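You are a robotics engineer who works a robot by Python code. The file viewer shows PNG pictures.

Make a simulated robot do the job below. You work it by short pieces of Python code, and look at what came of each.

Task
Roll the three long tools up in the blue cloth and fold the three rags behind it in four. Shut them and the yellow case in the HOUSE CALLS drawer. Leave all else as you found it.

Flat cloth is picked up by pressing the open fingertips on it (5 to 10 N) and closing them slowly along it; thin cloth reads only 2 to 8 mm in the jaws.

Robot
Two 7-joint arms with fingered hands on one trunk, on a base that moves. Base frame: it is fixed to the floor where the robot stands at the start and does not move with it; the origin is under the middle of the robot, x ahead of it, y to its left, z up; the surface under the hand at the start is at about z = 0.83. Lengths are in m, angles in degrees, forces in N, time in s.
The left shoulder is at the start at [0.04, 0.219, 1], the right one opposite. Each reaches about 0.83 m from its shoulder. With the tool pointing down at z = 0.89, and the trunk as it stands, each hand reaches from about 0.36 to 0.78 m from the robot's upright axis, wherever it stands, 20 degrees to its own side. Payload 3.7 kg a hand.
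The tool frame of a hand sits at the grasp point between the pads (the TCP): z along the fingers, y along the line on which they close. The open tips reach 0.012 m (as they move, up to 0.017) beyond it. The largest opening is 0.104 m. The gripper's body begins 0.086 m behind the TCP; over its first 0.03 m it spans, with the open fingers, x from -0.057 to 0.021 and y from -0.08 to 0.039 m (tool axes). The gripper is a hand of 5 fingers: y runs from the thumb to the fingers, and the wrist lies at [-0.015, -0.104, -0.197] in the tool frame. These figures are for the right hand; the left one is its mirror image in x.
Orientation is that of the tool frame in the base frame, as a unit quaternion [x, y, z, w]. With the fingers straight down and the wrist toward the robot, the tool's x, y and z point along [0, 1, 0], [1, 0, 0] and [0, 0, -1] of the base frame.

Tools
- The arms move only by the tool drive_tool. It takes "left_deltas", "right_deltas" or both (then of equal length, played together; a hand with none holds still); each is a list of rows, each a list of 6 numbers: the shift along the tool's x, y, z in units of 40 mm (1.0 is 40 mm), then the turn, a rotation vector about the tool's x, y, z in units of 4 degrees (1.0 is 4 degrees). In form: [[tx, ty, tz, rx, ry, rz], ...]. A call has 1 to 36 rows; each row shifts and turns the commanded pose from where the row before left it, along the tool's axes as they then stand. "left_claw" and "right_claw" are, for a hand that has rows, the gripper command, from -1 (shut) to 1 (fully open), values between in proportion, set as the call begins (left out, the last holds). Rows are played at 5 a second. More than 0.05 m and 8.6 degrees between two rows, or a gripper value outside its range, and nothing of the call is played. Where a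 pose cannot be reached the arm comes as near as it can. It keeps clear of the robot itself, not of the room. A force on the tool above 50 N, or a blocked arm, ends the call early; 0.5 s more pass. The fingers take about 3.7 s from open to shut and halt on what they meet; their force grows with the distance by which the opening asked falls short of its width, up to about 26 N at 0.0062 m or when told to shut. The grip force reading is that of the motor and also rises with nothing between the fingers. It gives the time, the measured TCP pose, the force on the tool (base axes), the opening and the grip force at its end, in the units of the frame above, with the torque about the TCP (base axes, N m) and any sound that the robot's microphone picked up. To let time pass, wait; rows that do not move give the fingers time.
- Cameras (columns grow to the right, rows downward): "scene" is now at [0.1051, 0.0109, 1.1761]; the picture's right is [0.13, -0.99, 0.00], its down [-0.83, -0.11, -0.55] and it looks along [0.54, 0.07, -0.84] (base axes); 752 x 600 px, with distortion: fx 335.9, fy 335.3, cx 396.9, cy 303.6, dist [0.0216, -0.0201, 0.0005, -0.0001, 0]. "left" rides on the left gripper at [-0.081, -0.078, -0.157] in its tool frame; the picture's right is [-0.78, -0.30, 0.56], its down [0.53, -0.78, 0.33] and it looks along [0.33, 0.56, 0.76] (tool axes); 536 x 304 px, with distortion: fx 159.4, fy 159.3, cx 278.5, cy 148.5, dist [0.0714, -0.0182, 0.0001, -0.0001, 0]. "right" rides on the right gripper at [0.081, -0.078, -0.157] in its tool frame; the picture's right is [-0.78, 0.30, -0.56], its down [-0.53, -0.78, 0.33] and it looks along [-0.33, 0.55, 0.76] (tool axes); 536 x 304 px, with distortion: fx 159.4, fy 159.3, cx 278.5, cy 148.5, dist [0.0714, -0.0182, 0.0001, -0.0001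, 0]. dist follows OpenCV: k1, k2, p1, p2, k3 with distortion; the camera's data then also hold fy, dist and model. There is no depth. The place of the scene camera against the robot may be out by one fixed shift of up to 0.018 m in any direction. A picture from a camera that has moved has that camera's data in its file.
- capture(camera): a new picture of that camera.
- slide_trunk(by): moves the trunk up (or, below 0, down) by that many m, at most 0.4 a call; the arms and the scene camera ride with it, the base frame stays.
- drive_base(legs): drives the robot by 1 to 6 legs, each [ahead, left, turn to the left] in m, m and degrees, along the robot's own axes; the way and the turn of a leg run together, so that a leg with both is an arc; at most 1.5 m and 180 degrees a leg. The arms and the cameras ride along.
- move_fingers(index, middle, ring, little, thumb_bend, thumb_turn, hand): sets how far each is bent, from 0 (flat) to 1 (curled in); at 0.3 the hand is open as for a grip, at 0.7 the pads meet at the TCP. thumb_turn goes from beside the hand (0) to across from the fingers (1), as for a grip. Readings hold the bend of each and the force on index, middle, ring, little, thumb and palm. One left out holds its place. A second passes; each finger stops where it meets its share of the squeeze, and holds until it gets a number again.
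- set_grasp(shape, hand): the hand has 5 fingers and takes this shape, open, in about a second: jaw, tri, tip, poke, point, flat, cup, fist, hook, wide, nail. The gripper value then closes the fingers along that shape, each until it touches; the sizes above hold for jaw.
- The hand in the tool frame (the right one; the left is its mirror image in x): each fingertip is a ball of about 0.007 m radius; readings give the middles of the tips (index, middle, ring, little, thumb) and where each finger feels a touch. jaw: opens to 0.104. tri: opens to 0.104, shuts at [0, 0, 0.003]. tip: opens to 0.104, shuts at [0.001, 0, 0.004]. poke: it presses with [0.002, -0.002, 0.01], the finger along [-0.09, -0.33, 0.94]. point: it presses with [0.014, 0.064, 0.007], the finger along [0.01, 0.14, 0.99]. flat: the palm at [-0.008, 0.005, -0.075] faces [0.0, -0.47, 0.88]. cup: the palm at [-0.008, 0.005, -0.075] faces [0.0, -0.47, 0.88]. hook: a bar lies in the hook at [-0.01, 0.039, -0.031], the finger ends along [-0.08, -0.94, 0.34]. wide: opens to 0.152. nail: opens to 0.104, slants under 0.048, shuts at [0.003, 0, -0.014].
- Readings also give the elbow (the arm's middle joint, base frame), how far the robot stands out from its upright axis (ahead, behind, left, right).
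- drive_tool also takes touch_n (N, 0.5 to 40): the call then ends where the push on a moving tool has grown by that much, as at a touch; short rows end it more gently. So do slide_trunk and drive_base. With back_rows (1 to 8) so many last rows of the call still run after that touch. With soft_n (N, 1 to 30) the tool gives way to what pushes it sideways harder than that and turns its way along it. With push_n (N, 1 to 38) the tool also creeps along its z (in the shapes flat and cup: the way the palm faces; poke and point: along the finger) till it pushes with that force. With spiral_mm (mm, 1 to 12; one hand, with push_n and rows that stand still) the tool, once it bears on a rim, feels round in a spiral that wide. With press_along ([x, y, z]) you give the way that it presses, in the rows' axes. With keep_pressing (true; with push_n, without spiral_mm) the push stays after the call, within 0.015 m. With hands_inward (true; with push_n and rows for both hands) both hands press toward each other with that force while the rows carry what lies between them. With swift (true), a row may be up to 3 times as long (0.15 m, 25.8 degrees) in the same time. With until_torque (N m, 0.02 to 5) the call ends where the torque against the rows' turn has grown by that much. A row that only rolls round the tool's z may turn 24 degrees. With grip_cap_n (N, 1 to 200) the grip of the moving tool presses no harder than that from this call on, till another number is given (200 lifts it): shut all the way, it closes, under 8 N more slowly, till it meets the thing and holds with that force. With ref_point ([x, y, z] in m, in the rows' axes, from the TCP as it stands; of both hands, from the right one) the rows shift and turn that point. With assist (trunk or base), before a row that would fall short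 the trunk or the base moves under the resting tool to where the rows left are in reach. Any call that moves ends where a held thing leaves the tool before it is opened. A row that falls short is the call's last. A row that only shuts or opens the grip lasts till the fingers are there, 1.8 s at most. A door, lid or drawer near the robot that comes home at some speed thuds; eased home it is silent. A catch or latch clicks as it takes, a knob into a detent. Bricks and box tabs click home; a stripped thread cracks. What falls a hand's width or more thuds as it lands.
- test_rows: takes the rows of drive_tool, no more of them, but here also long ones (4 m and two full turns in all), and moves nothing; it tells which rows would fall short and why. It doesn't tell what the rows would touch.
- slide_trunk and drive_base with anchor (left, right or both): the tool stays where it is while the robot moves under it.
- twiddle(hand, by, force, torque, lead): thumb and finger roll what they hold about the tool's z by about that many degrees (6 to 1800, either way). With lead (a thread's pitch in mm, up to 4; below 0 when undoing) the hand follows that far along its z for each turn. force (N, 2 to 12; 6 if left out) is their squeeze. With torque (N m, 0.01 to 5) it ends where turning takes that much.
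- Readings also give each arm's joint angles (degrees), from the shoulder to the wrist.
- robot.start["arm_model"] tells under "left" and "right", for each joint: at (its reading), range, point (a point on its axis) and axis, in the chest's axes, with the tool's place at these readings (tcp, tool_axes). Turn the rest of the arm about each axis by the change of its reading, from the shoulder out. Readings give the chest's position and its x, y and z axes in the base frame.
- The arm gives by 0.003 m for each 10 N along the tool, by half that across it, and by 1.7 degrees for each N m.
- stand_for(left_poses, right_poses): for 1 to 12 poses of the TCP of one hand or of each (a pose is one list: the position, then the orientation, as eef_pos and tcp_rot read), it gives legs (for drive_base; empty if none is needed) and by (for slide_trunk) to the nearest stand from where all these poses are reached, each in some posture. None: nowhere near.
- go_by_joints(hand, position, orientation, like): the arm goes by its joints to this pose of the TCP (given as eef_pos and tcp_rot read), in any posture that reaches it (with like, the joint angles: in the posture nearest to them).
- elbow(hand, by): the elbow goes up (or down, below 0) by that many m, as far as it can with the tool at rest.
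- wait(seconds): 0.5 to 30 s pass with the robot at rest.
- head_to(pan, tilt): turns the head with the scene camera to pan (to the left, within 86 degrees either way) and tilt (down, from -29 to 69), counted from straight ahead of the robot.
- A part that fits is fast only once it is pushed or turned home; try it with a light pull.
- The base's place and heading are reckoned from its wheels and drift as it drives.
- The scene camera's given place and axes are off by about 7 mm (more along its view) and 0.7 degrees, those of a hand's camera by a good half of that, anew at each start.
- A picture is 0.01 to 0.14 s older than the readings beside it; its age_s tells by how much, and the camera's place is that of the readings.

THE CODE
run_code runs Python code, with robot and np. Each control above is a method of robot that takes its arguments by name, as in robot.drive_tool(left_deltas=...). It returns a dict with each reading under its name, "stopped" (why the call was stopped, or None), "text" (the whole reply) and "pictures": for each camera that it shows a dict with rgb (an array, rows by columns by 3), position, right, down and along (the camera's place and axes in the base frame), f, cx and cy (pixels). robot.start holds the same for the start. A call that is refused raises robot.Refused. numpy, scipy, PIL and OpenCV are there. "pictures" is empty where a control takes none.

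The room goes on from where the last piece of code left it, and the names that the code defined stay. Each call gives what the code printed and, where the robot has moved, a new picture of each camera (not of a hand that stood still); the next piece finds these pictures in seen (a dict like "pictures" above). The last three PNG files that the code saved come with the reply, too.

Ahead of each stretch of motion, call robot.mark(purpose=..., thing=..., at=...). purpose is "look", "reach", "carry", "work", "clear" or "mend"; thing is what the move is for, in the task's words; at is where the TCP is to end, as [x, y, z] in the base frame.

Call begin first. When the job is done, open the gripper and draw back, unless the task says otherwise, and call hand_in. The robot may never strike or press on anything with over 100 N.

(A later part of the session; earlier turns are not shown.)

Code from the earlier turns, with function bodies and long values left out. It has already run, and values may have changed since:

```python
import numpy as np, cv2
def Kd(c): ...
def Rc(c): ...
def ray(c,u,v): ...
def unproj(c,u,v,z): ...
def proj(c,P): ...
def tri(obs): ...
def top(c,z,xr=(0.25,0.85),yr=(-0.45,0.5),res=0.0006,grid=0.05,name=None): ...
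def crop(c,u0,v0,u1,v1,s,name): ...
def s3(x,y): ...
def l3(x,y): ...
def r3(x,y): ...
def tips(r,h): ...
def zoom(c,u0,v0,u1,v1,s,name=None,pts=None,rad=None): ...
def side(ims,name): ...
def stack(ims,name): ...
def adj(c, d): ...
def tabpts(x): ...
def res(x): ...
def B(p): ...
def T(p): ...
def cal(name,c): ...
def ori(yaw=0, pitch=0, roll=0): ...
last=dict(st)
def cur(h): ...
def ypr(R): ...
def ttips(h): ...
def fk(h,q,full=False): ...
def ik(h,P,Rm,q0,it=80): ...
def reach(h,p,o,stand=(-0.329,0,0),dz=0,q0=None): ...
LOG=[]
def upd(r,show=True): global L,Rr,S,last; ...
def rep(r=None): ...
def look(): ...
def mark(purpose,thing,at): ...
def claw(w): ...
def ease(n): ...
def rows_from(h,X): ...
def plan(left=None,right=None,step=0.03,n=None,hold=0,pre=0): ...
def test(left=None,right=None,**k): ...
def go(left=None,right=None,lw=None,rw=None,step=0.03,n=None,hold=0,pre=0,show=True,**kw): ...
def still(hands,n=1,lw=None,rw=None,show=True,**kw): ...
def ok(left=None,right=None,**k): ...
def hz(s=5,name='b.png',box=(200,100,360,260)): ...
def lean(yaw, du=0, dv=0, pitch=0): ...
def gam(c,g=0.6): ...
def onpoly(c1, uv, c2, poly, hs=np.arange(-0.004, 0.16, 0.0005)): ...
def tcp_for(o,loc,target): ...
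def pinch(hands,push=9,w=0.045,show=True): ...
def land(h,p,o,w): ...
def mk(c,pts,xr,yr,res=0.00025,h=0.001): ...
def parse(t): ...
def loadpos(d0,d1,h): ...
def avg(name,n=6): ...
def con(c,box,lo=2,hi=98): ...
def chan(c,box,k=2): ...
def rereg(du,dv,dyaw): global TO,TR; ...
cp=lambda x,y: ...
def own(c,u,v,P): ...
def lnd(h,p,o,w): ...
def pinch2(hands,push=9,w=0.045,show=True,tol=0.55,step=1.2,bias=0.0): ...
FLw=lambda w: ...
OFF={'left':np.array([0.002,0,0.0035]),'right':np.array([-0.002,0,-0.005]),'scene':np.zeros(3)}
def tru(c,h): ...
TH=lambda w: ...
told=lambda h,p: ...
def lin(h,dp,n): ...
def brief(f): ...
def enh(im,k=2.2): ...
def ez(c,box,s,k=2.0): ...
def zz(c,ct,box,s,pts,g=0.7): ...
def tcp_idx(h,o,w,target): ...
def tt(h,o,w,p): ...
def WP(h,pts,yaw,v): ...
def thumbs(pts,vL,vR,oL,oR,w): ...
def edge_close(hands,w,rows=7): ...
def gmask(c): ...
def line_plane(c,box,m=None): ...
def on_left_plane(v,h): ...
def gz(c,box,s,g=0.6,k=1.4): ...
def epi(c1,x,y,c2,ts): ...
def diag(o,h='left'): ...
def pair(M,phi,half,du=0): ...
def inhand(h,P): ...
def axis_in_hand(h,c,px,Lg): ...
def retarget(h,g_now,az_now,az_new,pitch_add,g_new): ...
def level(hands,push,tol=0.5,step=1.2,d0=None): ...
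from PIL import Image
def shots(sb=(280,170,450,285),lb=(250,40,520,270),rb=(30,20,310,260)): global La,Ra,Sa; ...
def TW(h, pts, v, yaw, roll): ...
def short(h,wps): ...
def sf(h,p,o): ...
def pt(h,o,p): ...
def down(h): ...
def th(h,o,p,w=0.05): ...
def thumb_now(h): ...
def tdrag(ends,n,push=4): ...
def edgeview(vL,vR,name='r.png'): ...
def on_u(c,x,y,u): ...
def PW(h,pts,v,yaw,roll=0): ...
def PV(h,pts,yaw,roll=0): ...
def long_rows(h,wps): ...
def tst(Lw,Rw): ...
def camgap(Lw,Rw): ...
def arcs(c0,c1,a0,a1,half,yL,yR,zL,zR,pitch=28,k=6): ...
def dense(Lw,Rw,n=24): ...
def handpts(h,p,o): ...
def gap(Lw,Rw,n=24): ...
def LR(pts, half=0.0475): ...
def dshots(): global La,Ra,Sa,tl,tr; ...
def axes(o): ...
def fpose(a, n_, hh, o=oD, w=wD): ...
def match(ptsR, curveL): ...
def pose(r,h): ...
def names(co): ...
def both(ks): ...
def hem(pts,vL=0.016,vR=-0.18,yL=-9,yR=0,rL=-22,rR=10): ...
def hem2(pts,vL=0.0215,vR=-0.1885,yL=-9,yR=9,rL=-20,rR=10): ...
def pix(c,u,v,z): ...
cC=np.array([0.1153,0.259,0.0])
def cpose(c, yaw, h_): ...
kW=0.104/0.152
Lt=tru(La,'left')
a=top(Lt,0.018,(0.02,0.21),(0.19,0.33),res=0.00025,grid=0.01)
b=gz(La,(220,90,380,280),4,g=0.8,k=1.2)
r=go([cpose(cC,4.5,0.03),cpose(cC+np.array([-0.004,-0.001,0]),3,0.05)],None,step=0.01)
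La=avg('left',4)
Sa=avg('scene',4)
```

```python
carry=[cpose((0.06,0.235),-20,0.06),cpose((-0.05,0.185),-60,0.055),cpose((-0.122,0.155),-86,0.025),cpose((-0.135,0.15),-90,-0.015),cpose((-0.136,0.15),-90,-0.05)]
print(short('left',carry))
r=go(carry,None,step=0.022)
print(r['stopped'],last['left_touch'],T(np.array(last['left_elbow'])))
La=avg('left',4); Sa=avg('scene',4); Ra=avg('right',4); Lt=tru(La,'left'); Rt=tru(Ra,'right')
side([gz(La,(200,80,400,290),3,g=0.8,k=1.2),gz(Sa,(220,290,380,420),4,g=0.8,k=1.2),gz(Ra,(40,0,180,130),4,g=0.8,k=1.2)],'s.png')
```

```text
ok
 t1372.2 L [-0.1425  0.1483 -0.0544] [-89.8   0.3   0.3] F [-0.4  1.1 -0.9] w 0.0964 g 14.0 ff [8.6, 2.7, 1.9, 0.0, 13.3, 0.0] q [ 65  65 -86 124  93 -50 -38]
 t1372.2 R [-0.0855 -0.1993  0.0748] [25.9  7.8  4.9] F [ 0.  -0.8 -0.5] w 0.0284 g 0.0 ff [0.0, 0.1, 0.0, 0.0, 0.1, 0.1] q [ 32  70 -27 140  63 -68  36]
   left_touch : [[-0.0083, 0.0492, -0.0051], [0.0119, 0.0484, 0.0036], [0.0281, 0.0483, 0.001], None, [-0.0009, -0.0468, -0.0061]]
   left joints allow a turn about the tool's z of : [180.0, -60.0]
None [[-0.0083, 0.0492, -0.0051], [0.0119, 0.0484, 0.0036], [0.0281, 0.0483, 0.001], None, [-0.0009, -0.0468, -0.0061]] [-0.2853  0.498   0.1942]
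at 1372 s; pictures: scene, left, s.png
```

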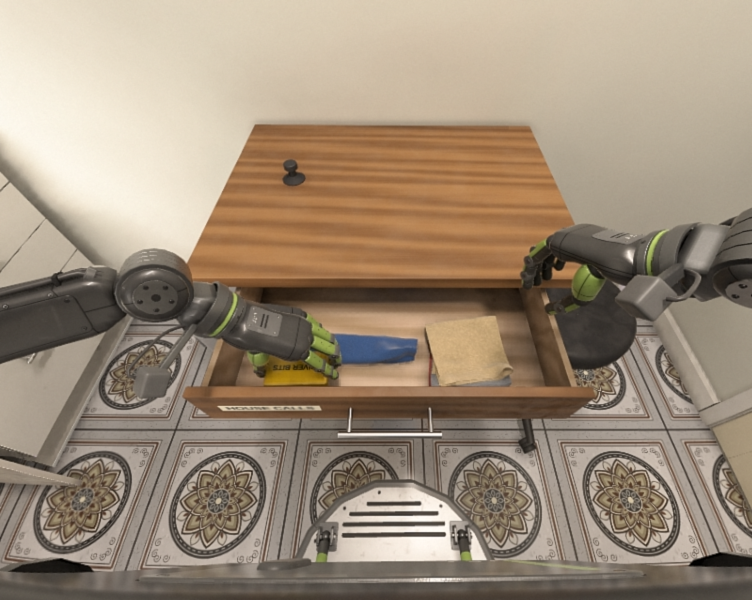

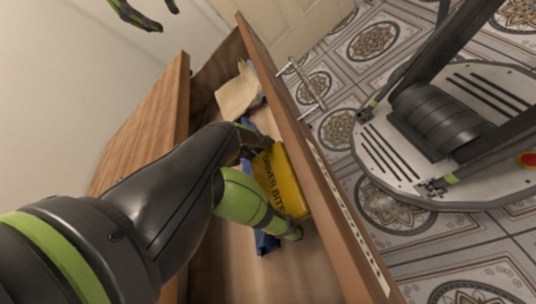

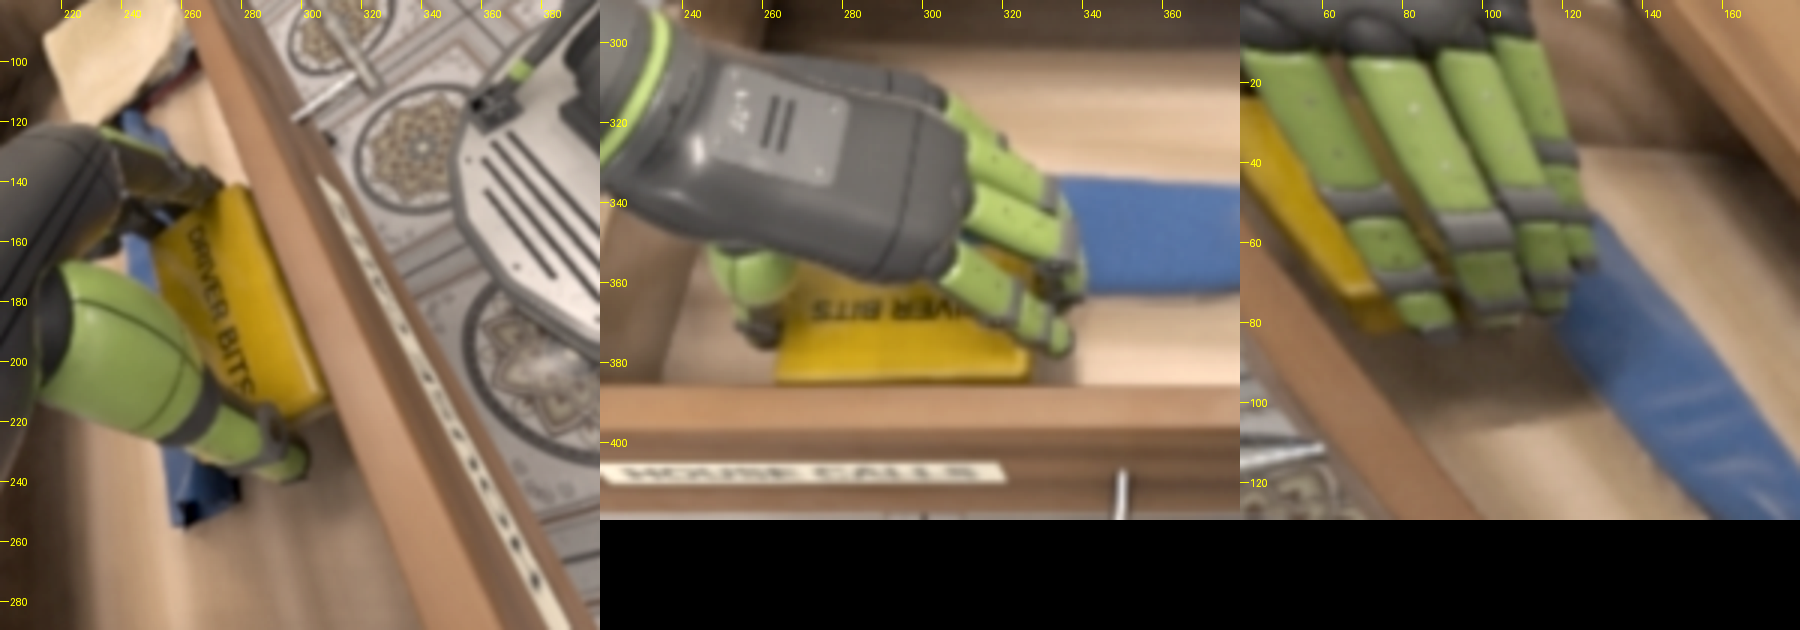

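```python
r=go([cpose((-0.137,0.15),-90,-0.085)],None,step=0.012,show=False)
r=go([cpose((-0.137,0.15),-90,-0.106)],None,n=7,touch_n=3)
print(r['stopped'],cur('left')[0]+OFF['left'],last['left_touch'])
La=avg('left',4); Sa=avg('scene',4); Ra=avg('right',4)
side([gz(La,(200,80,400,290),3,g=0.8,k=1.2),gz(Sa,(220,290,380,420),4,g=0.8,k=1.2),gz(Ra,(40,0,180,130),4,g=0.8,k=1.2)],'s.png')
```

```text
STOPPED: stopped in row 7 (left hand): the force on the tool changed by as much as was asked; the commanded pose now lies on the row's line, as far along as the tool got
 t1375.5 L [-0.1445  0.1496 -0.1061] [-89.8  -0.1   0.1] F [-0.4  1.3  0.6] w 0.0945 g 14.0 ff [7.8, 3.0, 1.8, 0.1, 12.5, 0.1] q [ 59  62 -88 120  88 -45 -42]
 t1375.5 R [-0.0857 -0.1993  0.0748] [25.9  7.8  4.9] F [ 0.1 -0.7 -0.7] w 0.0284 g 0.2 ff [0.0, 0.0, 0.0, 0.1, 0.0, 0.0] q [ 32  70 -27 140  63 -68  36]
   left_touch : [[-0.0052, 0.0481, -0.0062], [0.0113, 0.0487, 0.0047], [0.0279, 0.048, 0.0013], None, [-0.0014, -0.0466, -0.0076]]
   left joints allow a turn about the tool's z of : [210.0, -120.0]
   stopped in row 7 (left hand) : the force on the tool changed by as much as was asked; the commanded pose now lies on the row's line, as far along as the tool got
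stopped in row 7 (left hand): the force on the tool changed by as much as was asked; the commanded pose now lies on the row's line, as far along as the tool got [-0.1425  0.1496 -0.1026] [[-0.0052, 0.0481, -0.0062], [0.0113, 0.0487, 0.0047], [0.0279, 0.048, 0.0013], None, [-0.0014, -0.0466, -0.0076]]
at 1375 s; pictures: scene, left, s.png
```

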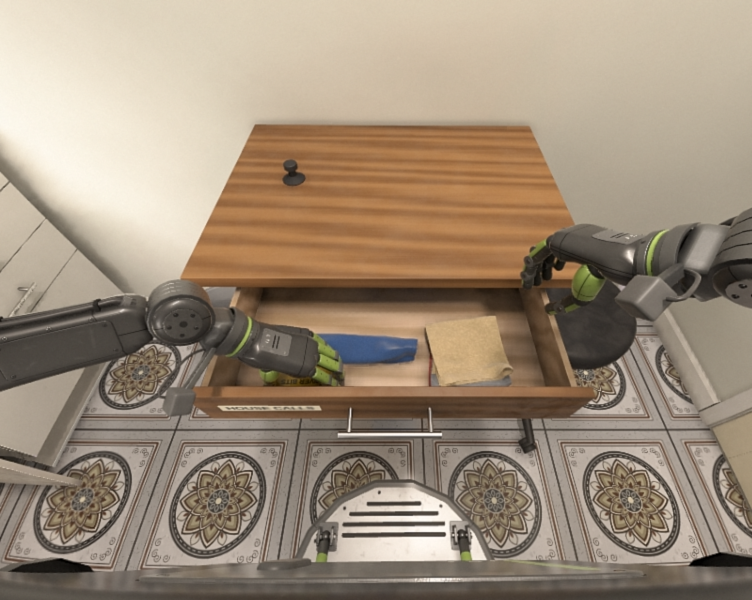

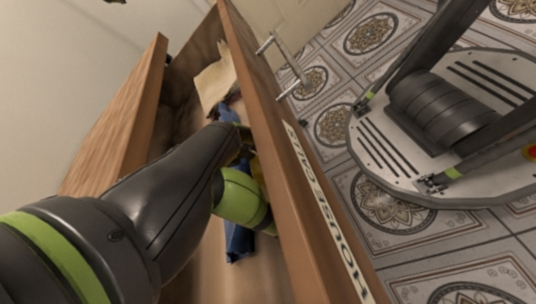

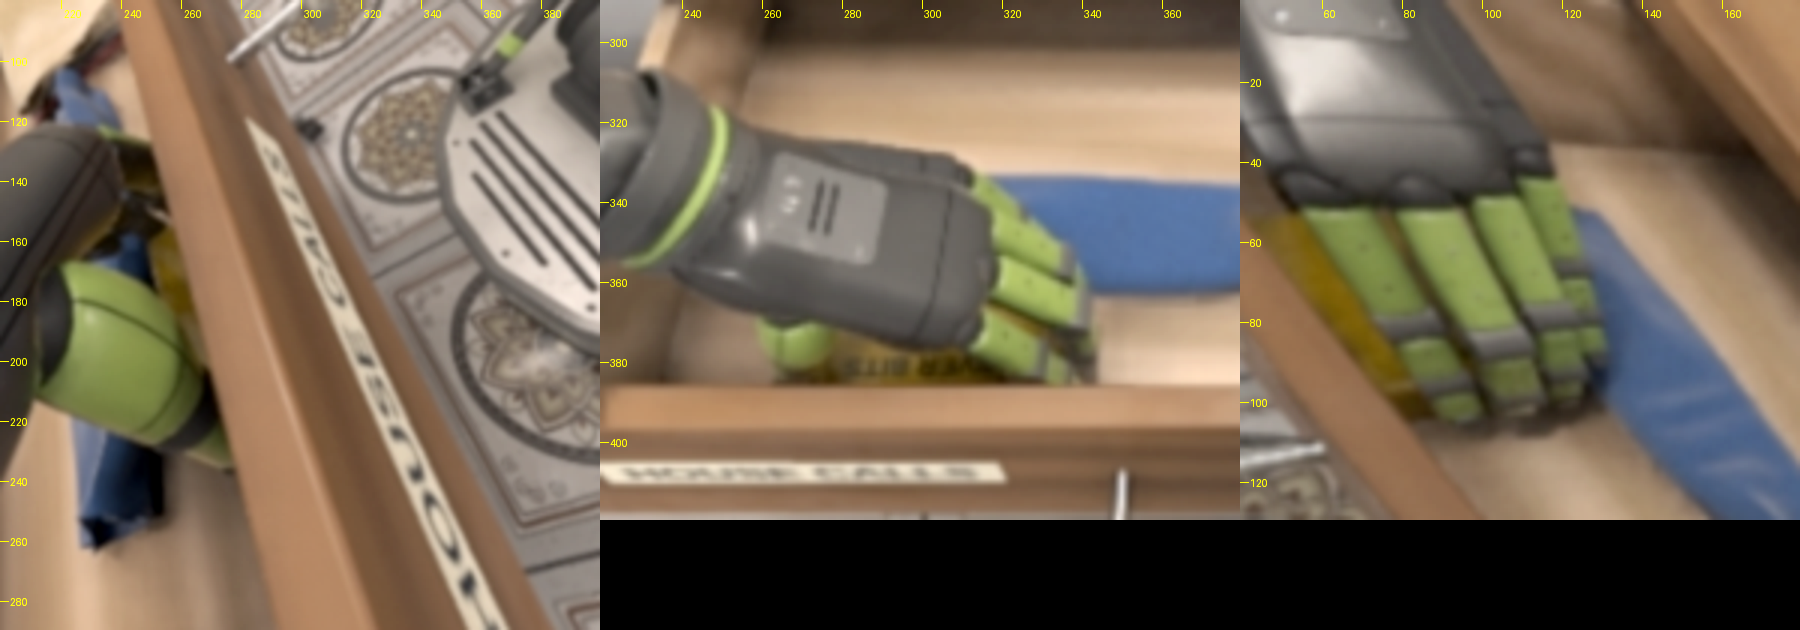

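```python
mark('clear','yellow case',(-0.12,0.2,0.09))
r=still(['left'],n=3,lw=0.112*kW,show=False)
Lw=[cpose((-0.136,0.15),-90,-0.06),cpose((-0.13,0.155),-88,0.0),cpose((-0.105,0.2),-72,0.075),cpose((-0.09,0.23),-62,0.10)]
print(short('left',Lw))
r=go(Lw,None,step=0.025,grip_cap_n=200)
Sa=avg('scene',6); Ra=avg('right',6); La=avg('left',6); Lt=tru(La,'left'); Rt=tru(Ra,'right')
gz(Sa,(180,280,600,450),4,g=0.8,k=1.2).save('s.png')
print(tri([(Sa,441,433.5),(Rt,75,196)]),tri([(Sa,338,434),(Rt,8,111)]))
Image.fromarray(Ra['rgb'].astype(np.uint8)).resize((1608,912),Image.BICUBIC).save('r.png')
```

```text
ok
 t1380.8 L [-0.0959  0.2291  0.095 ] [-62.3   0.3  -0.3] F [-0.5  1.   0.1] w 0.1115 g 0.0 ff [0.0, 0.0, 0.0, 0.0, 0.0, 0.1] q [ 78  78 -70 125 104 -63 -17]
 t1380.8 R [-0.0858 -0.1991  0.0751] [25.9  7.8  4.7] F [ 0.1 -0.7 -0.6] w 0.0284 g 0.1 ff [0.1, 0.1, 0.0, 0.0, 0.0, 0.0] q [ 32  70 -27 140  63 -68  36]
   left joints allow a turn about the tool's z of : [180.0, -160.0]
(array([-0.2278, -0.067 , -0.0604]), [0.0054, 0.0054]) (array([-0.2265,  0.0789, -0.0788]), [0.0014, 0.0014])
at 1381 s; pictures: scene, left, s.png, r.png
```

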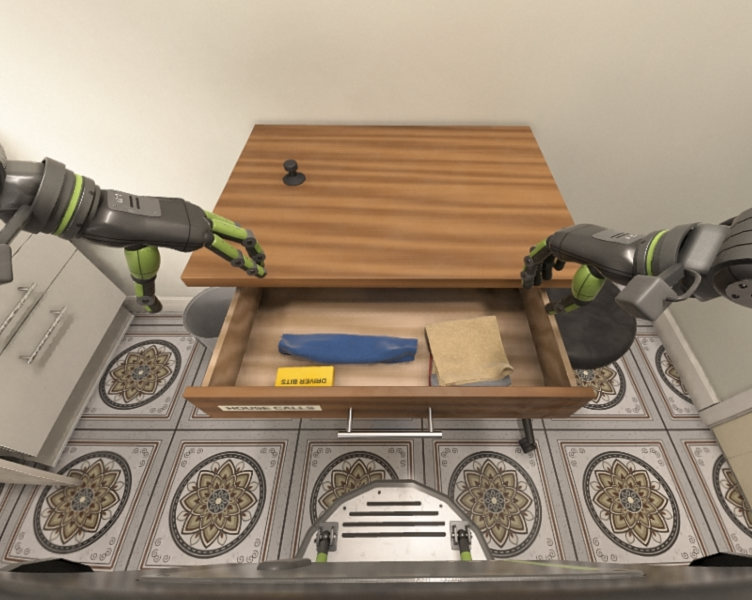

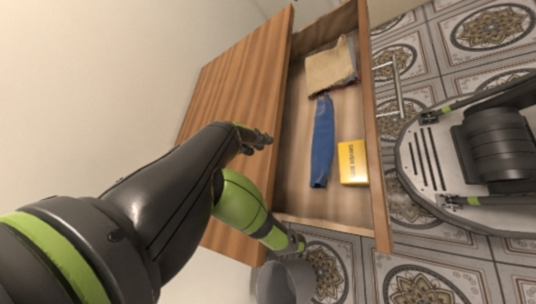

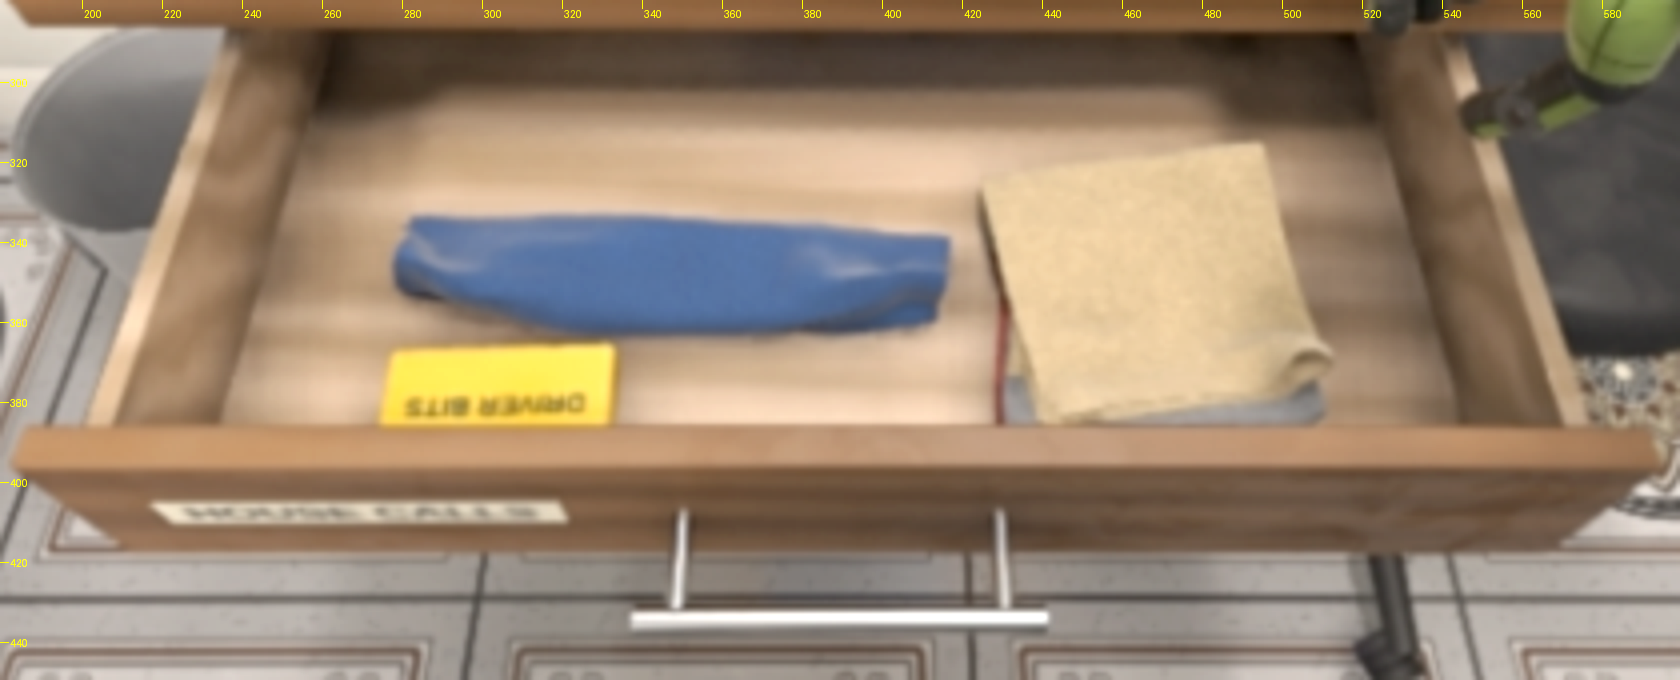

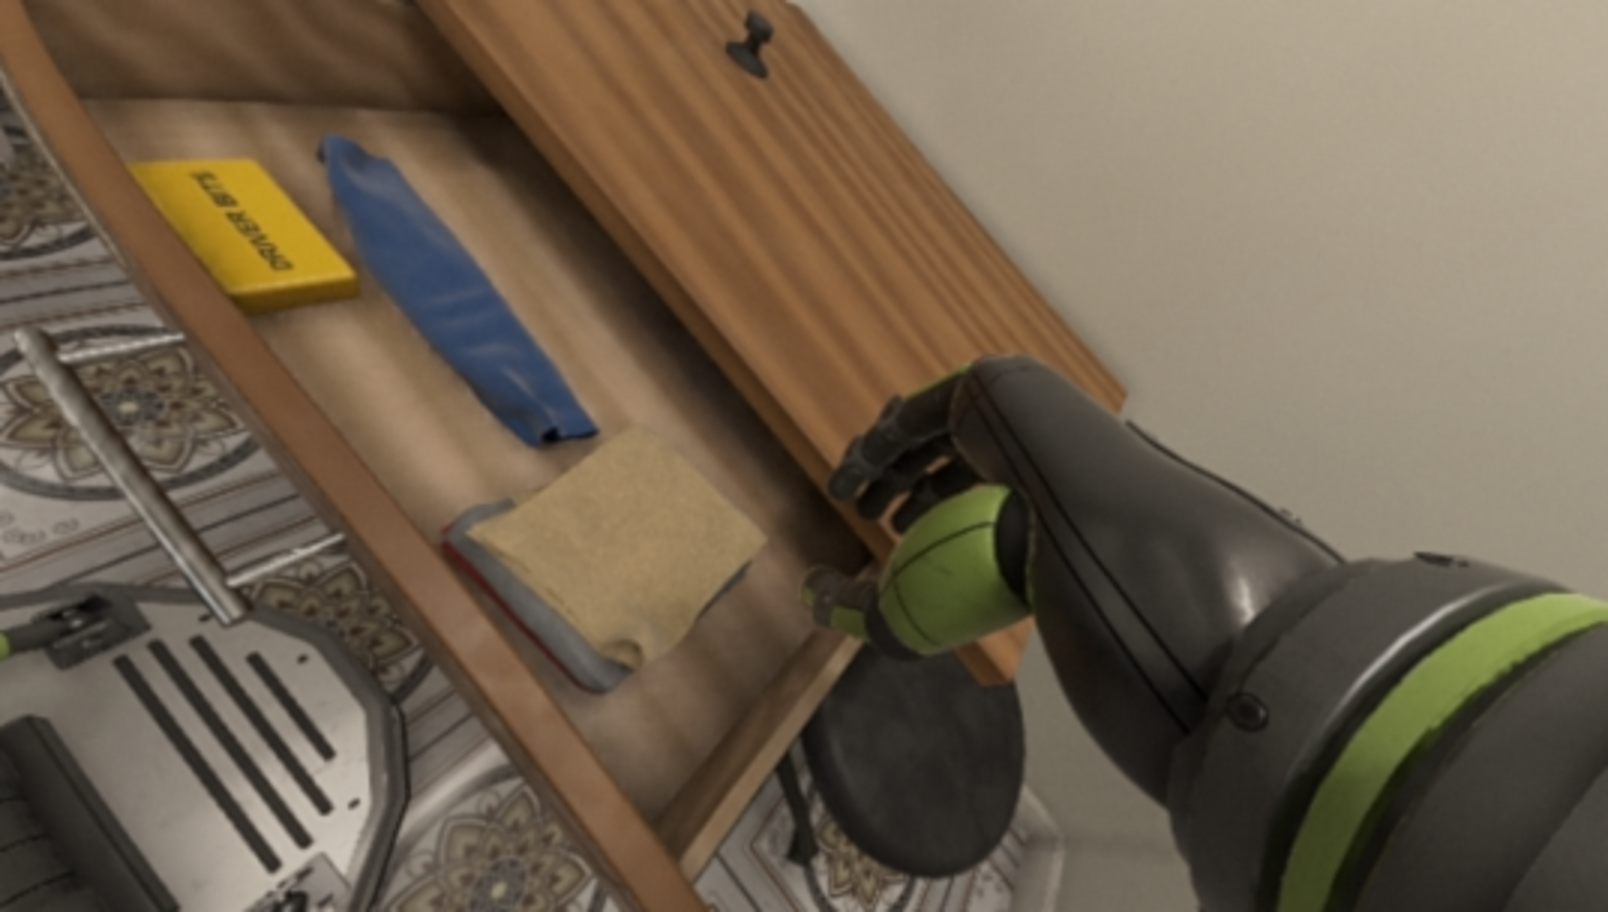

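```python
import inspect
print(cur('left'), ypr('left') if False else '')
print(cur('right'))
from PIL import Image
Sa=avg('scene',3)
Image.fromarray(np.clip(Sa['rgb'],0,255).astype(np.uint8)).resize((1504,1200)).save('s0.png')
```

```text
(array([-0.0959,  0.2291,  0.095 ]), Rotation.from_matrix(array([[ 0.8855,  0.4646, -0.0019],
                            [ 0.4645, -0.8855, -0.007 ],
                            [-0.0049,  0.0053, -1.    ]]))) 
(array([-0.0858, -0.1991,  0.0751]), Rotation.from_matrix(array([[-0.4358,  0.8959,  0.0866],
                            [ 0.8963,  0.4232,  0.1325],
                            [ 0.0821,  0.1354, -0.9874]])))
at 1381 s; pictures: s0.png
```

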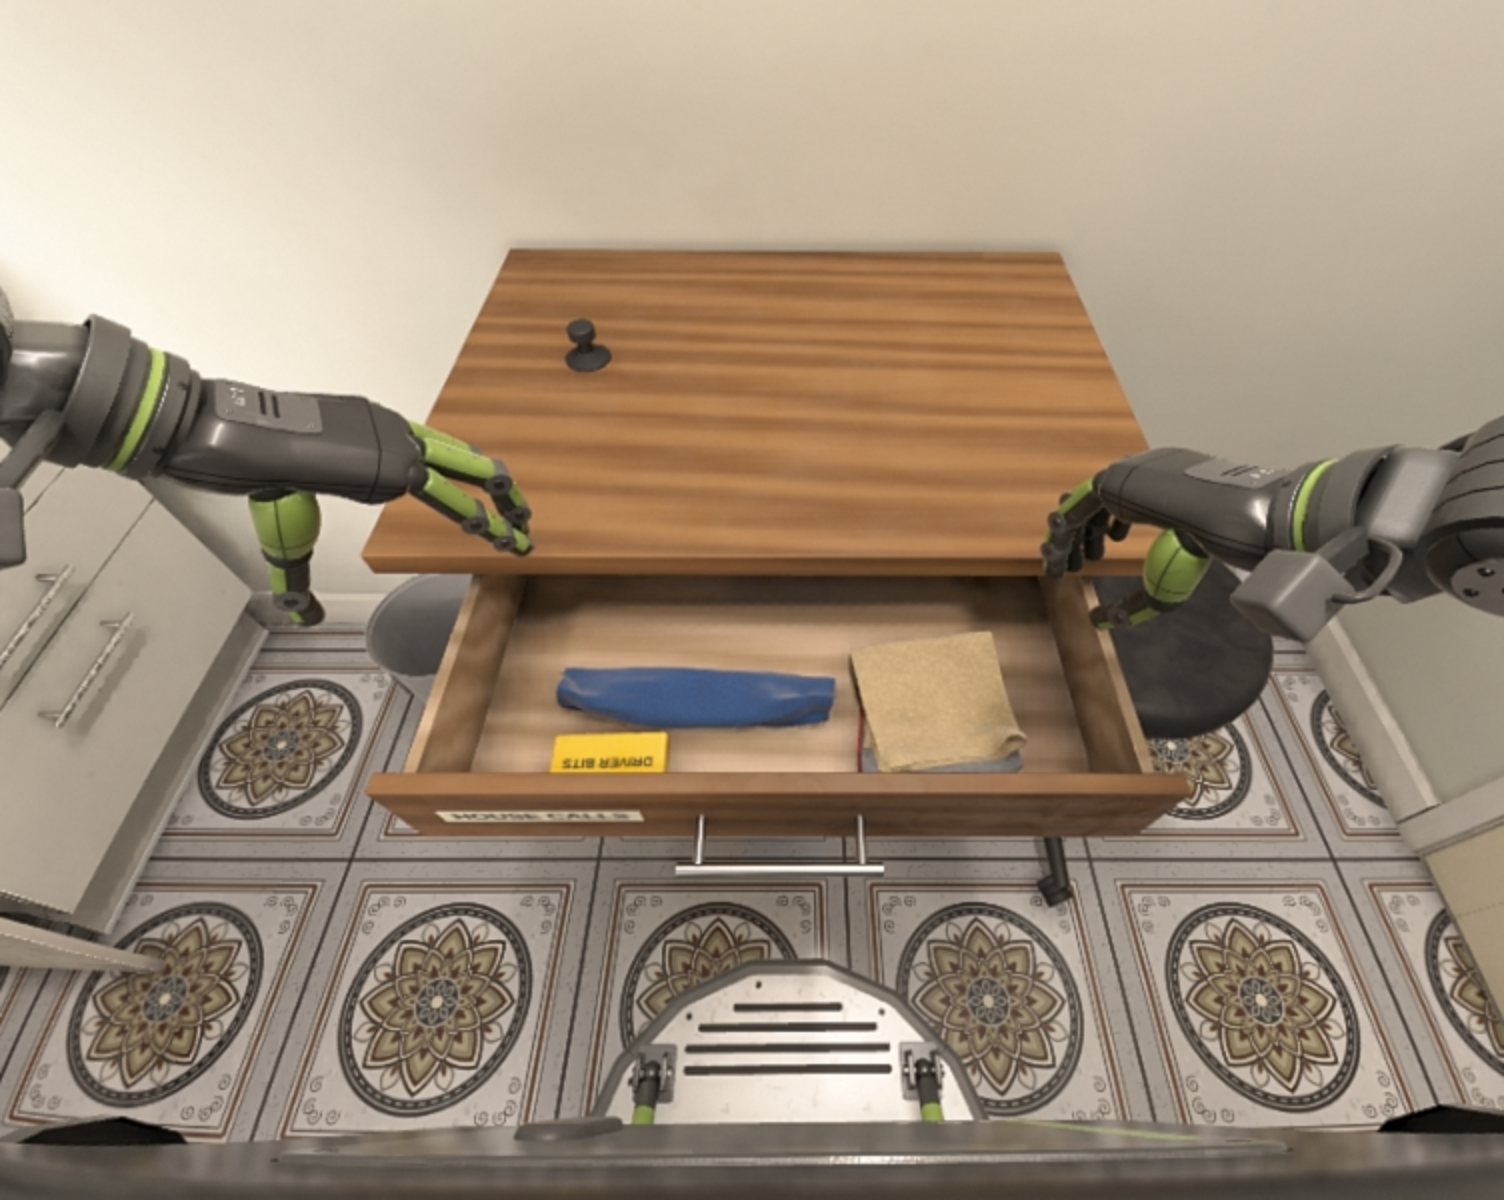

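```python
print({k:last[k] for k in last if 'elbow' in k})
for yaw in (25,35,50,65):
  for p0 in (-10,0,10,20,30):
    W=[((-0.20,-0.12,0.05),(yaw,p0,0)),((-0.27,-0.03,0.0),(yaw,p0,0)),((-0.27,-0.02,-0.078),(yaw,p0,0)),((-0.15,-0.02,-0.078),(yaw,max(p0,25),0)),((-0.045,-0.02,-0.078),(yaw,38,0))]
    print(yaw,p0,short('right',W))
```

```text
{'left_elbow': [0.0851, 0.6242, 1.0781], 'right_elbow': [-0.096, -0.401, 0.9991]}
25 -10 right hand would fall short: row 3, 4, 5, 6, 7, 8, 9, 10, 11, 12 (row 3: joint 4 at its end (1 is at the shoulder); short by 0.008 m and 1.0 degrees; another posture of t
25 0 right hand would fall short: row 2, 3, 4, 5, 6, 7, 8, 9, 10 (row 2: joint 4 at its end (1 is at the shoulder); short by 0.004 m and 0.0 degrees; another posture of the ar
25 10 right hand would fall short: row 2, 3, 4, 5, 6, 7, 8, 9 (row 2: joint 4 at its end (1 is at the shoulder); short by 0.013 m and 1.0 degrees; another posture of the arm re
25 20 right hand would fall short: row 2, 3, 4, 5, 6, 7, 8, 9, 10 (row 2: joint 4 at its end (1 is at the shoulder); short by 0.016 m and 2.0 degrees; another posture of the ar
25 30 right hand would fall short: row 2, 3, 4, 5, 6, 7, 8, 9, 10, 11 (row 2: joint 4 at its end (1 is at the shoulder); short by 0.018 m and 4.0 degrees; another posture of th
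35 -10 right hand would fall short: row 4, 5, 6, 7, 8, 9, 10, 11, 12 (row 4: joint 4 at its end (1 is at the shoulder); short by 0.019 m and 3.0 degrees; another posture of the 
35 0 right hand would fall short: row 3, 4, 5, 6, 7, 8, 9, 10 (row 3: joint 4 at its end (1 is at the shoulder); short by 0.021 m and 3.0 degrees; another posture of the arm r
35 10 right hand would fall short: row 2, 3, 4, 5, 6, 7, 8, 9 (row 2: joint 4 at its end (1 is at the shoulder); short by 0.009 m and 1.0 degrees; another posture of the arm re
35 20 right hand would fall short: row 2, 3, 4, 5, 6, 7, 8, 9 (row 2: joint 4 at its end (1 is at the shoulder); short by 0.014 m and 2.0 degrees; another posture of the arm re
35 30 right hand would fall short: row 2, 3, 4, 5, 6, 7, 8, 9, 10, 11 (row 2: joint 4 at its end (1 is at the shoulder); short by 0.016 m and 4.0 degrees; another posture of th
50 -10 right hand would fall short: row 5, 6, 7, 8, 9, 10, 11, 12 (row 5: joint 4 at its end (1 is at the shoulder); short by 0.013 m and 3.0 degrees; another posture of the arm
50 0 right hand would fall short: row 4, 5, 6, 7, 8, 9, 10 (row 4: joint 4 at its end (1 is at the shoulder); short by 0.033 m and 7.0 degrees; another posture of the arm reac
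50 10 right hand would fall short: row 3, 4, 5, 6, 7, 8, 9 (row 3: joint 4 at its end (1 is at the shoulder); short by 0.028 m and 6.0 degrees; another posture of the arm reach
50 20 right hand would fall short: row 2, 3, 4, 5, 6, 7, 8, 9 (row 2: joint 4 at its end (1 is at the shoulder); short by 0.008 m and 2.0 degrees; another posture of the arm re
50 30 right hand would fall short: row 2, 3, 4, 5, 6, 7, 8, 9, 10, 11 (row 2: joint 4 at its end (1 is at the shoulder); short by 0.007 m and 2.0 degrees; another posture of th
65 -10 right hand would fall short: row 8, 9, 10, 11, 12, 13, 14 (row 8: joint 4 at its end (1 is at the shoulder); short by 0.005 m and 1.0 degrees; another posture of the arm 
65 0 right hand would fall short: row 6, 7, 8, 9, 10, 11, 12, 13 (row 6: joint 4 at its end (1 is at the shoulder); short by 0.007 m and 1.0 degrees; another posture of the ar
65 10 right hand would fall short: row 5, 6, 7, 8, 9, 10, 11, 12, 13 (row 5: joint 4 at its end (1 is at the shoulder); short by 0.013 m and 3.0 degrees; another posture of the
65 20 right hand would fall short: row 4, 5, 6, 7, 8, 9, 10, 11, 12, 13 (row 4: joint 4 at its end (1 is at the shoulder); short by 0.008 m and 3.0 degrees; another posture of 
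65 30 right hand would fall short: row 4, 6, 7, 8, 9, 10, 11, 12, 13, 14 (row 4: joint 4 at its end (1 is at the shoulder); short by 0.009 m and 3.0 degrees; another posture of
at 1381 s; pictures: scene
```

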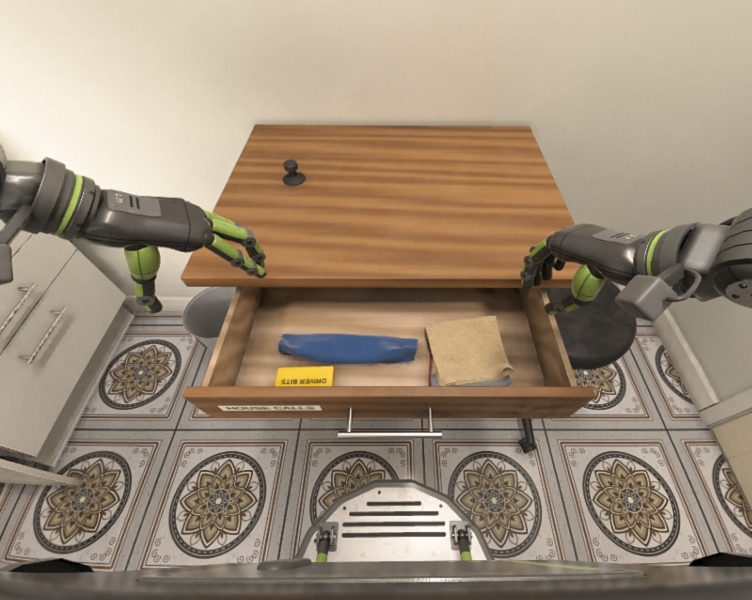

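```python
print(T(last['left_elbow']),T(last['right_elbow']))
for back in (0.13,0.15,0.18):
  for yaw in (10,20,30):
    W=[((-0.26+back,-0.10,0.03),(yaw,30,0)),((-0.275+back,-0.02,-0.04),(yaw,38,0)),((-0.23+back,-0.01,-0.073),(yaw,38,0)),((-0.13+back,-0.01,-0.073),(yaw,38,0)),((-0.026+back,-0.01,-0.073),(yaw,38,0))]
    print(back,yaw,short('right',W))
P,R=cur('right')
print(R.inv().apply(ttips('right')-P))
for l in LOG[:12]: print(l[:200].replace('\n',' | '))
```

```text
[-0.3436  0.5269  0.2481] [-0.3508 -0.5141  0.1691]
0.13 10 right hand would fall short: row 2, 3, 4, 5, 6, 7, 8 (row 2: joint 4 at its end (1 is at the shoulder); short by 0.019 m and 6.0 degrees; another posture of the arm reach
0.13 20 right hand would fall short: row 2, 3, 4, 5, 6, 7 (row 2: joint 4 at its end (1 is at the shoulder); short by 0.023 m and 6.0 degrees; another posture of the arm reaches 
0.13 30 right hand would fall short: row 2, 3, 4, 5, 6, 7 (row 2: joint 4 at its end (1 is at the shoulder); short by 0.02 m and 5.0 degrees; another posture of the arm reaches t
0.15 10 right hand would fall short: row 2, 3, 4, 5, 6, 7, 8 (row 2: joint 4 at its end (1 is at the shoulder); short by 0.017 m and 6.0 degrees; another posture of the arm reach
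0.15 20 right hand would fall short: row 2, 3, 4, 5, 6, 7 (row 2: joint 4 at its end (1 is at the shoulder); short by 0.02 m and 5.0 degrees; another posture of the arm reaches t
0.15 30 right hand would fall short: row 2, 3, 4, 5, 6 (row 2: joint 4 at its end (1 is at the shoulder); short by 0.017 m and 4.0 degrees; another posture of the arm reaches the
0.18 10 right hand would fall short: row 2, 3, 4, 5, 6, 7, 8 (row 2: joint 4 at its end (1 is at the shoulder); short by 0.013 m and 4.0 degrees; another posture of the arm reach
0.18 20 right hand would fall short: row 2, 3, 4, 5, 6 (row 2: joint 4 at its end (1 is at the shoulder); short by 0.014 m and 4.0 degrees; another posture of the arm reaches the
0.18 30 right hand would fall short: row 2, 3, 4, 5, 6 (row 2: joint 4 at its end (1 is at the shoulder); short by 0.006 m and 2.0 degrees; another posture of the arm reaches the
[[ 0.005   0.0208  0.0048]
 [-0.0109  0.0214  0.0039]
 [-0.0281  0.0213 -0.0004]
 [-0.0432  0.024  -0.0117]
 [ 0.0003 -0.0214  0.0037]]
t: 9.5 | left_eef_pos: [0.6235, 0.2912, 0.8813] | left_tcp_rot: [0.997, -0.08, -0.001, 0.0] | left_wrist_force: [0.1, 0.2, -0.1] | left_wrist_torque: [-0.03, 0.02, 0.0] | left_width: 0.0348 | left_finger_force: 0
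t: 11.9 | left_eef_pos: [0.6241, 0.2955, 0.8482] | left_tcp_rot: [0.997, -0.08, -0.001, 0.0] | left_wrist_force: [0.1, 0.4, -0.1] | left_wrist_torque: [-0.07, 0.01, -0.01] | left_width: 0.0348 | left_finger_force
t: 13.5 | left_eef_pos: [0.6256, 0.2961, 0.8391] | left_tcp_rot: [0.996, -0.085, 0.003, 0.0] | left_wrist_force: [0.2, 0.4, 0.0] | left_wrist_torque: [-0.07, 0.02, 0.0] | left_width: 0.0348 | left_finger_force: 0
t: 15.4 | left_eef_pos: [0.6255, 0.2956, 0.8393] | left_tcp_rot: [0.996, -0.085, 0.003, 0.0] | left_wrist_force: [0.0, 0.1, 0.7] | left_mean force: [0.17, 0.24, 0.42] | left_wrist_torque: [-0.05, 0.02, -0.02] | l
t: 19.3 | left_eef_pos: [0.5132, 0.294, 0.9295] | left_tcp_rot: [0.812, 0.577, 0.049, 0.069] | left_wrist_force: [0.4, 0.3, -0.2] | left_wrist_torque: [-0.03, 0.05, -0.03] | left_width: 0.0092 | left_finger_force
t: 21.6 | left_eef_pos: [0.5134, 0.2939, 0.9295] | left_tcp_rot: [0.813, 0.576, 0.049, 0.069] | left_wrist_force: [0.1, 0.3, 0.0] | left_wrist_torque: [-0.02, 0.03, -0.01] | left_width: 0.0092 | left_finger_force
t: 22.8 | left_eef_pos: [0.5133, 0.294, 0.9297] | left_tcp_rot: [0.813, 0.576, 0.049, 0.069] | left_wrist_force: [0.1, 0.5, -0.1] | left_mean force: [0.11, 0.38, -0.05] | left_wrist_torque: [-0.04, 0.03, -0.03]
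t: 26.0 | left_eef_pos: [0.513, 0.2932, 0.9301] | left_tcp_rot: [0.813, 0.576, 0.049, 0.069] | left_wrist_force: [0.2, 0.1, -0.4] | left_wrist_torque: [-0.02, 0.0, -0.02] | left_width: 0.0078 | left_finger_force:
t: 29.9 | left_eef_pos: [0.4588, 0.009, 0.8646] | left_tcp_rot: [0.792, 0.57, 0.128, 0.176] | left_wrist_force: [0.1, 0.2, -0.4] | left_wrist_torque: [-0.01, -0.02, 0.0] | left_width: 0.0078 | left_finger_force: 
t: 30.7 | left_eef_pos: [0.4559, 0.0092, 0.8533] | left_tcp_rot: [0.783, 0.583, 0.13, 0.172] | left_wrist_force: [0.5, 0.1, -0.5] | left_wrist_torque: [0.0, 0.02, 0.01] | left_width: 0.0078 | left_finger_force: 7
t: 31.6 | left_eef_pos: [0.456, 0.0093, 0.8533] | left_tcp_rot: [0.783, 0.582, 0.131, 0.173] | left_wrist_force: [0.5, 0.0, -0.2] | left_mean force: [0.39, -0.01, -0.34] | left_wrist_torque: [0.02, 0.03, 0.01] | 
t: 35.6 | left_eef_pos: [0.6928, 0.106, 0.8884] | left_tcp_rot: [0.995, -0.073, 0.068, 0.008] | left_wrist_force: [0.2, 0.2, -0.1] | left_wrist_torque: [-0.03, 0.02, 0.02] | left_width: 0.0297 | left_finger_force
at 1381 s; pictures: scene
```

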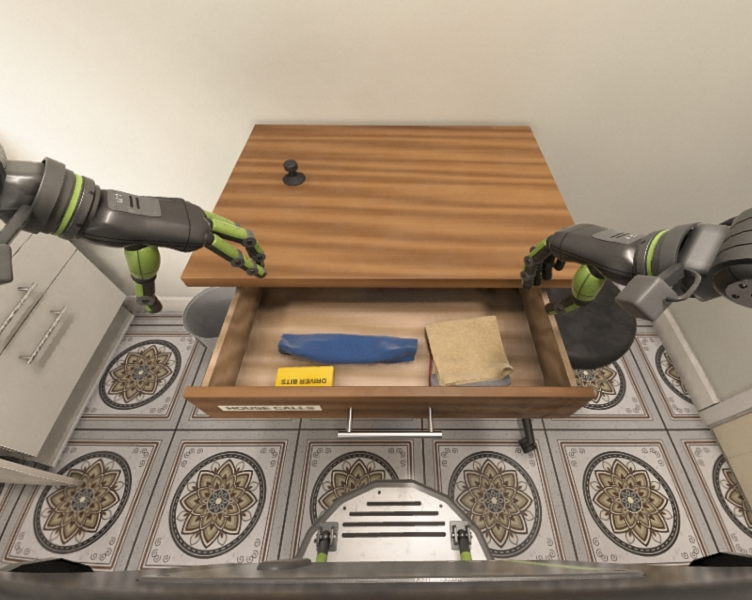

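```python
def wd(p,o,back):
    w=np.array(p)+ori(*o).apply([-0.015,-0.104,-0.197]); return round(float(np.linalg.norm(w-np.array([-0.43-back,-0.219,0.26]))),3)
for back in (0.13,0.16):
  for yaw in (10,20):
    W0=[((-0.255,-0.11,0.035),(20,4,2)),((-0.27,-0.04,-0.025),(yaw,14,0)),((-0.262,-0.01,-0.073),(yaw,28,0)),((-0.15,-0.01,-0.073),(yaw,36,0)),((-0.04,-0.01,-0.073),(yaw,38,0))]
    W=[((p[0]+back,p[1],p[2]),o) for p,o in W0]
    print(back,yaw,[wd(p,o,back) for p,o in W0],short('right',W))
for l in LOG[8:11]: print(l[:900]); print()
```

```text
0.13 10 [0.211, 0.234, 0.289, 0.356, 0.433] right hand would fall short: row 3, 4, 5, 6, 7, 8, 9 (row 3: joint 4 at its end (1 is at the shoulder); short by 0.017 m and 1.0 degrees; another posture of the arm reach
0.13 20 [0.211, 0.227, 0.278, 0.35, 0.431] right hand would fall short: row 3, 4, 5, 6, 7, 8, 9 (row 3: joint 4 at its end (1 is at the shoulder); short by 0.019 m and 2.0 degrees; another posture of the arm reach
0.16 10 [0.24, 0.254, 0.303, 0.375, 0.456] ok
0.16 20 [0.24, 0.248, 0.294, 0.371, 0.455] ok
t: 29.9
left_eef_pos: [0.4588, 0.009, 0.8646]
left_tcp_rot: [0.792, 0.57, 0.128, 0.176]
left_wrist_force: [0.1, 0.2, -0.4]
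left_wrist_torque: [-0.01, -0.02, 0.0]
left_width: 0.0078
left_finger_force: 7.5
left_shape: jaw
left_bend: [0.67, 0.69, 0.7, 0.71, 0.65, 1.0]
left_finger forces: [4.0, 2.7, 0.7, 0.1, 7.0, 0.0]
left_fingertips: [[-0.0062, 0.01, 0.0039], [0.0111, 0.0094, 0.003], [0.0276, 0.0065, -0.0001], [0.0417, 0.0056, -0.0123], [0.0001, -0.0152, 0.003]]
left_touch: [[-0.0055, 0.0055, 0.0044], [0.0105, 0.003, 0.0051], [0.0258, 0.0011, 0.0047], -, [0.001, -0.0093, 0.0046]]
left_joint angles: [56.9, 19.6, -78.8, 124.6, 0.2, -96.5, 75.1]
left_elbow: [0.3609, 0.3568, 0.927]
right_eef_pos: [0.4005, -0.1953, 0.9102]
right_tcp_rot: [0.64, 0.768, 0.001, -0.002]
right_wrist_force: [0.1, 0.0, -0.1]
right_wrist_torque: [0.01, 0.01, 0.0]
right_width: 0.0267
right_finger_force: 0.0
right_shape:

t: 30.7
left_eef_pos: [0.4559, 0.0092, 0.8533]
left_tcp_rot: [0.783, 0.583, 0.13, 0.172]
left_wrist_force: [0.5, 0.1, -0.5]
left_wrist_torque: [0.0, 0.02, 0.01]
left_width: 0.0078
left_finger_force: 7.6
left_shape: jaw
left_bend: [0.67, 0.69, 0.7, 0.71, 0.65, 1.0]
left_finger forces: [4.0, 2.8, 0.7, 0.1, 7.0, 0.1]
left_fingertips: [[-0.0062, 0.01, 0.0039], [0.0111, 0.0094, 0.003], [0.0276, 0.0065, -0.0001], [0.0417, 0.0056, -0.0123], [0.0001, -0.0152, 0.003]]
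left_touch: [[-0.0057, 0.0051, 0.005], [0.0108, 0.0029, 0.0051], [0.0265, 0.0013, 0.0042], -, [0.0004, -0.0097, 0.0045]]
left_joint angles: [55.5, 18.7, -79.9, 123.6, -2.1, -97.9, 76.4]
left_elbow: [0.3569, 0.353, 0.9189]
right_eef_pos: [0.4004, -0.1954, 0.9102]
right_tcp_rot: [0.64, 0.768, 0.001, -0.002]
right_wrist_force: [0.1, 0.0, -0.1]
right_wrist_torque: [0.0, 0.01, 0.01]
right_width: 0.0267
right_finger_force: 0.0
right_shape

t: 31.6
left_eef_pos: [0.456, 0.0093, 0.8533]
left_tcp_rot: [0.783, 0.582, 0.131, 0.173]
left_wrist_force: [0.5, 0.0, -0.2]
left_mean force: [0.39, -0.01, -0.34]
left_wrist_torque: [0.02, 0.03, 0.01]
left_width: 0.0213
left_finger_force: 0.0
left_shape: jaw
left_bend: [0.61, 0.62, 0.62, 0.62, 0.62, 1.0]
left_finger forces: [0.0, 0.0, 0.0, 0.1, 0.0, 0.1]
left_fingertips: [[-0.0065, 0.0184, 0.0038], [0.0117, 0.0178, 0.0041], [0.0275, 0.0176, 0.0001], [0.0421, 0.0192, -0.0117], [0.0003, -0.0199, 0.0025]]
left_joint angles: [55.5, 18.7, -79.9, 123.6, -2.1, -97.9, 76.4]
left_elbow: [0.3569, 0.353, 0.9189]
right_eef_pos: [0.4005, -0.1953, 0.9102]
right_tcp_rot: [0.64, 0.768, 0.001, -0.002]
right_wrist_force: [0.2, 0.1, -0.1]
right_mean force: [0.14, 0.01, -0.08]
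right_wrist_torque: [-0.01, 0.02, -0.01]
right_width: 0.0267
right_finger_force: 0.1
right_shape: jaw
right_bend: [0.6, 0.6, 0.6, 0.6
at 1381 s; pictures: scene
```

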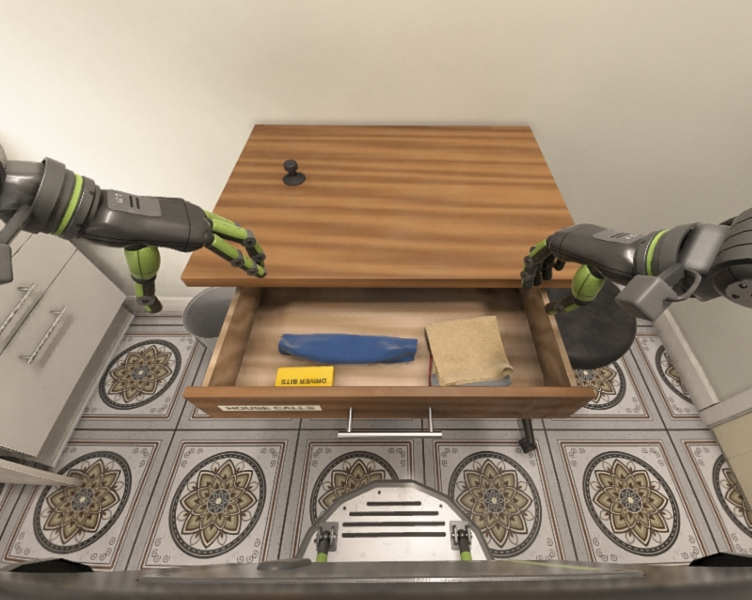

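```python
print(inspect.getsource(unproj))
zf=T([0,0,0])[2]; print('floor h',zf)
for name,px in (('left panel foot',(80,484)),('left cab foot',(52,467)),('left cab foot far',(132,315)),('right skirting',(655,315)),('right box foot',(712,430)),('right box foot near',(745,495))):
    print(name,unproj(Sa,px,zf))
print({k:last[k] for k in last if 'stands' in k or 'out' in k})
```

```text
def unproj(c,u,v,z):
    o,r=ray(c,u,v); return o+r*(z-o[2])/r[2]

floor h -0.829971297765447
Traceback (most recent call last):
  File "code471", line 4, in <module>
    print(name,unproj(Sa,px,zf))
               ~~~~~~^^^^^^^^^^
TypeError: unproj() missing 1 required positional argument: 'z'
at 1381 s; pictures: none, as the robot has not moved
```

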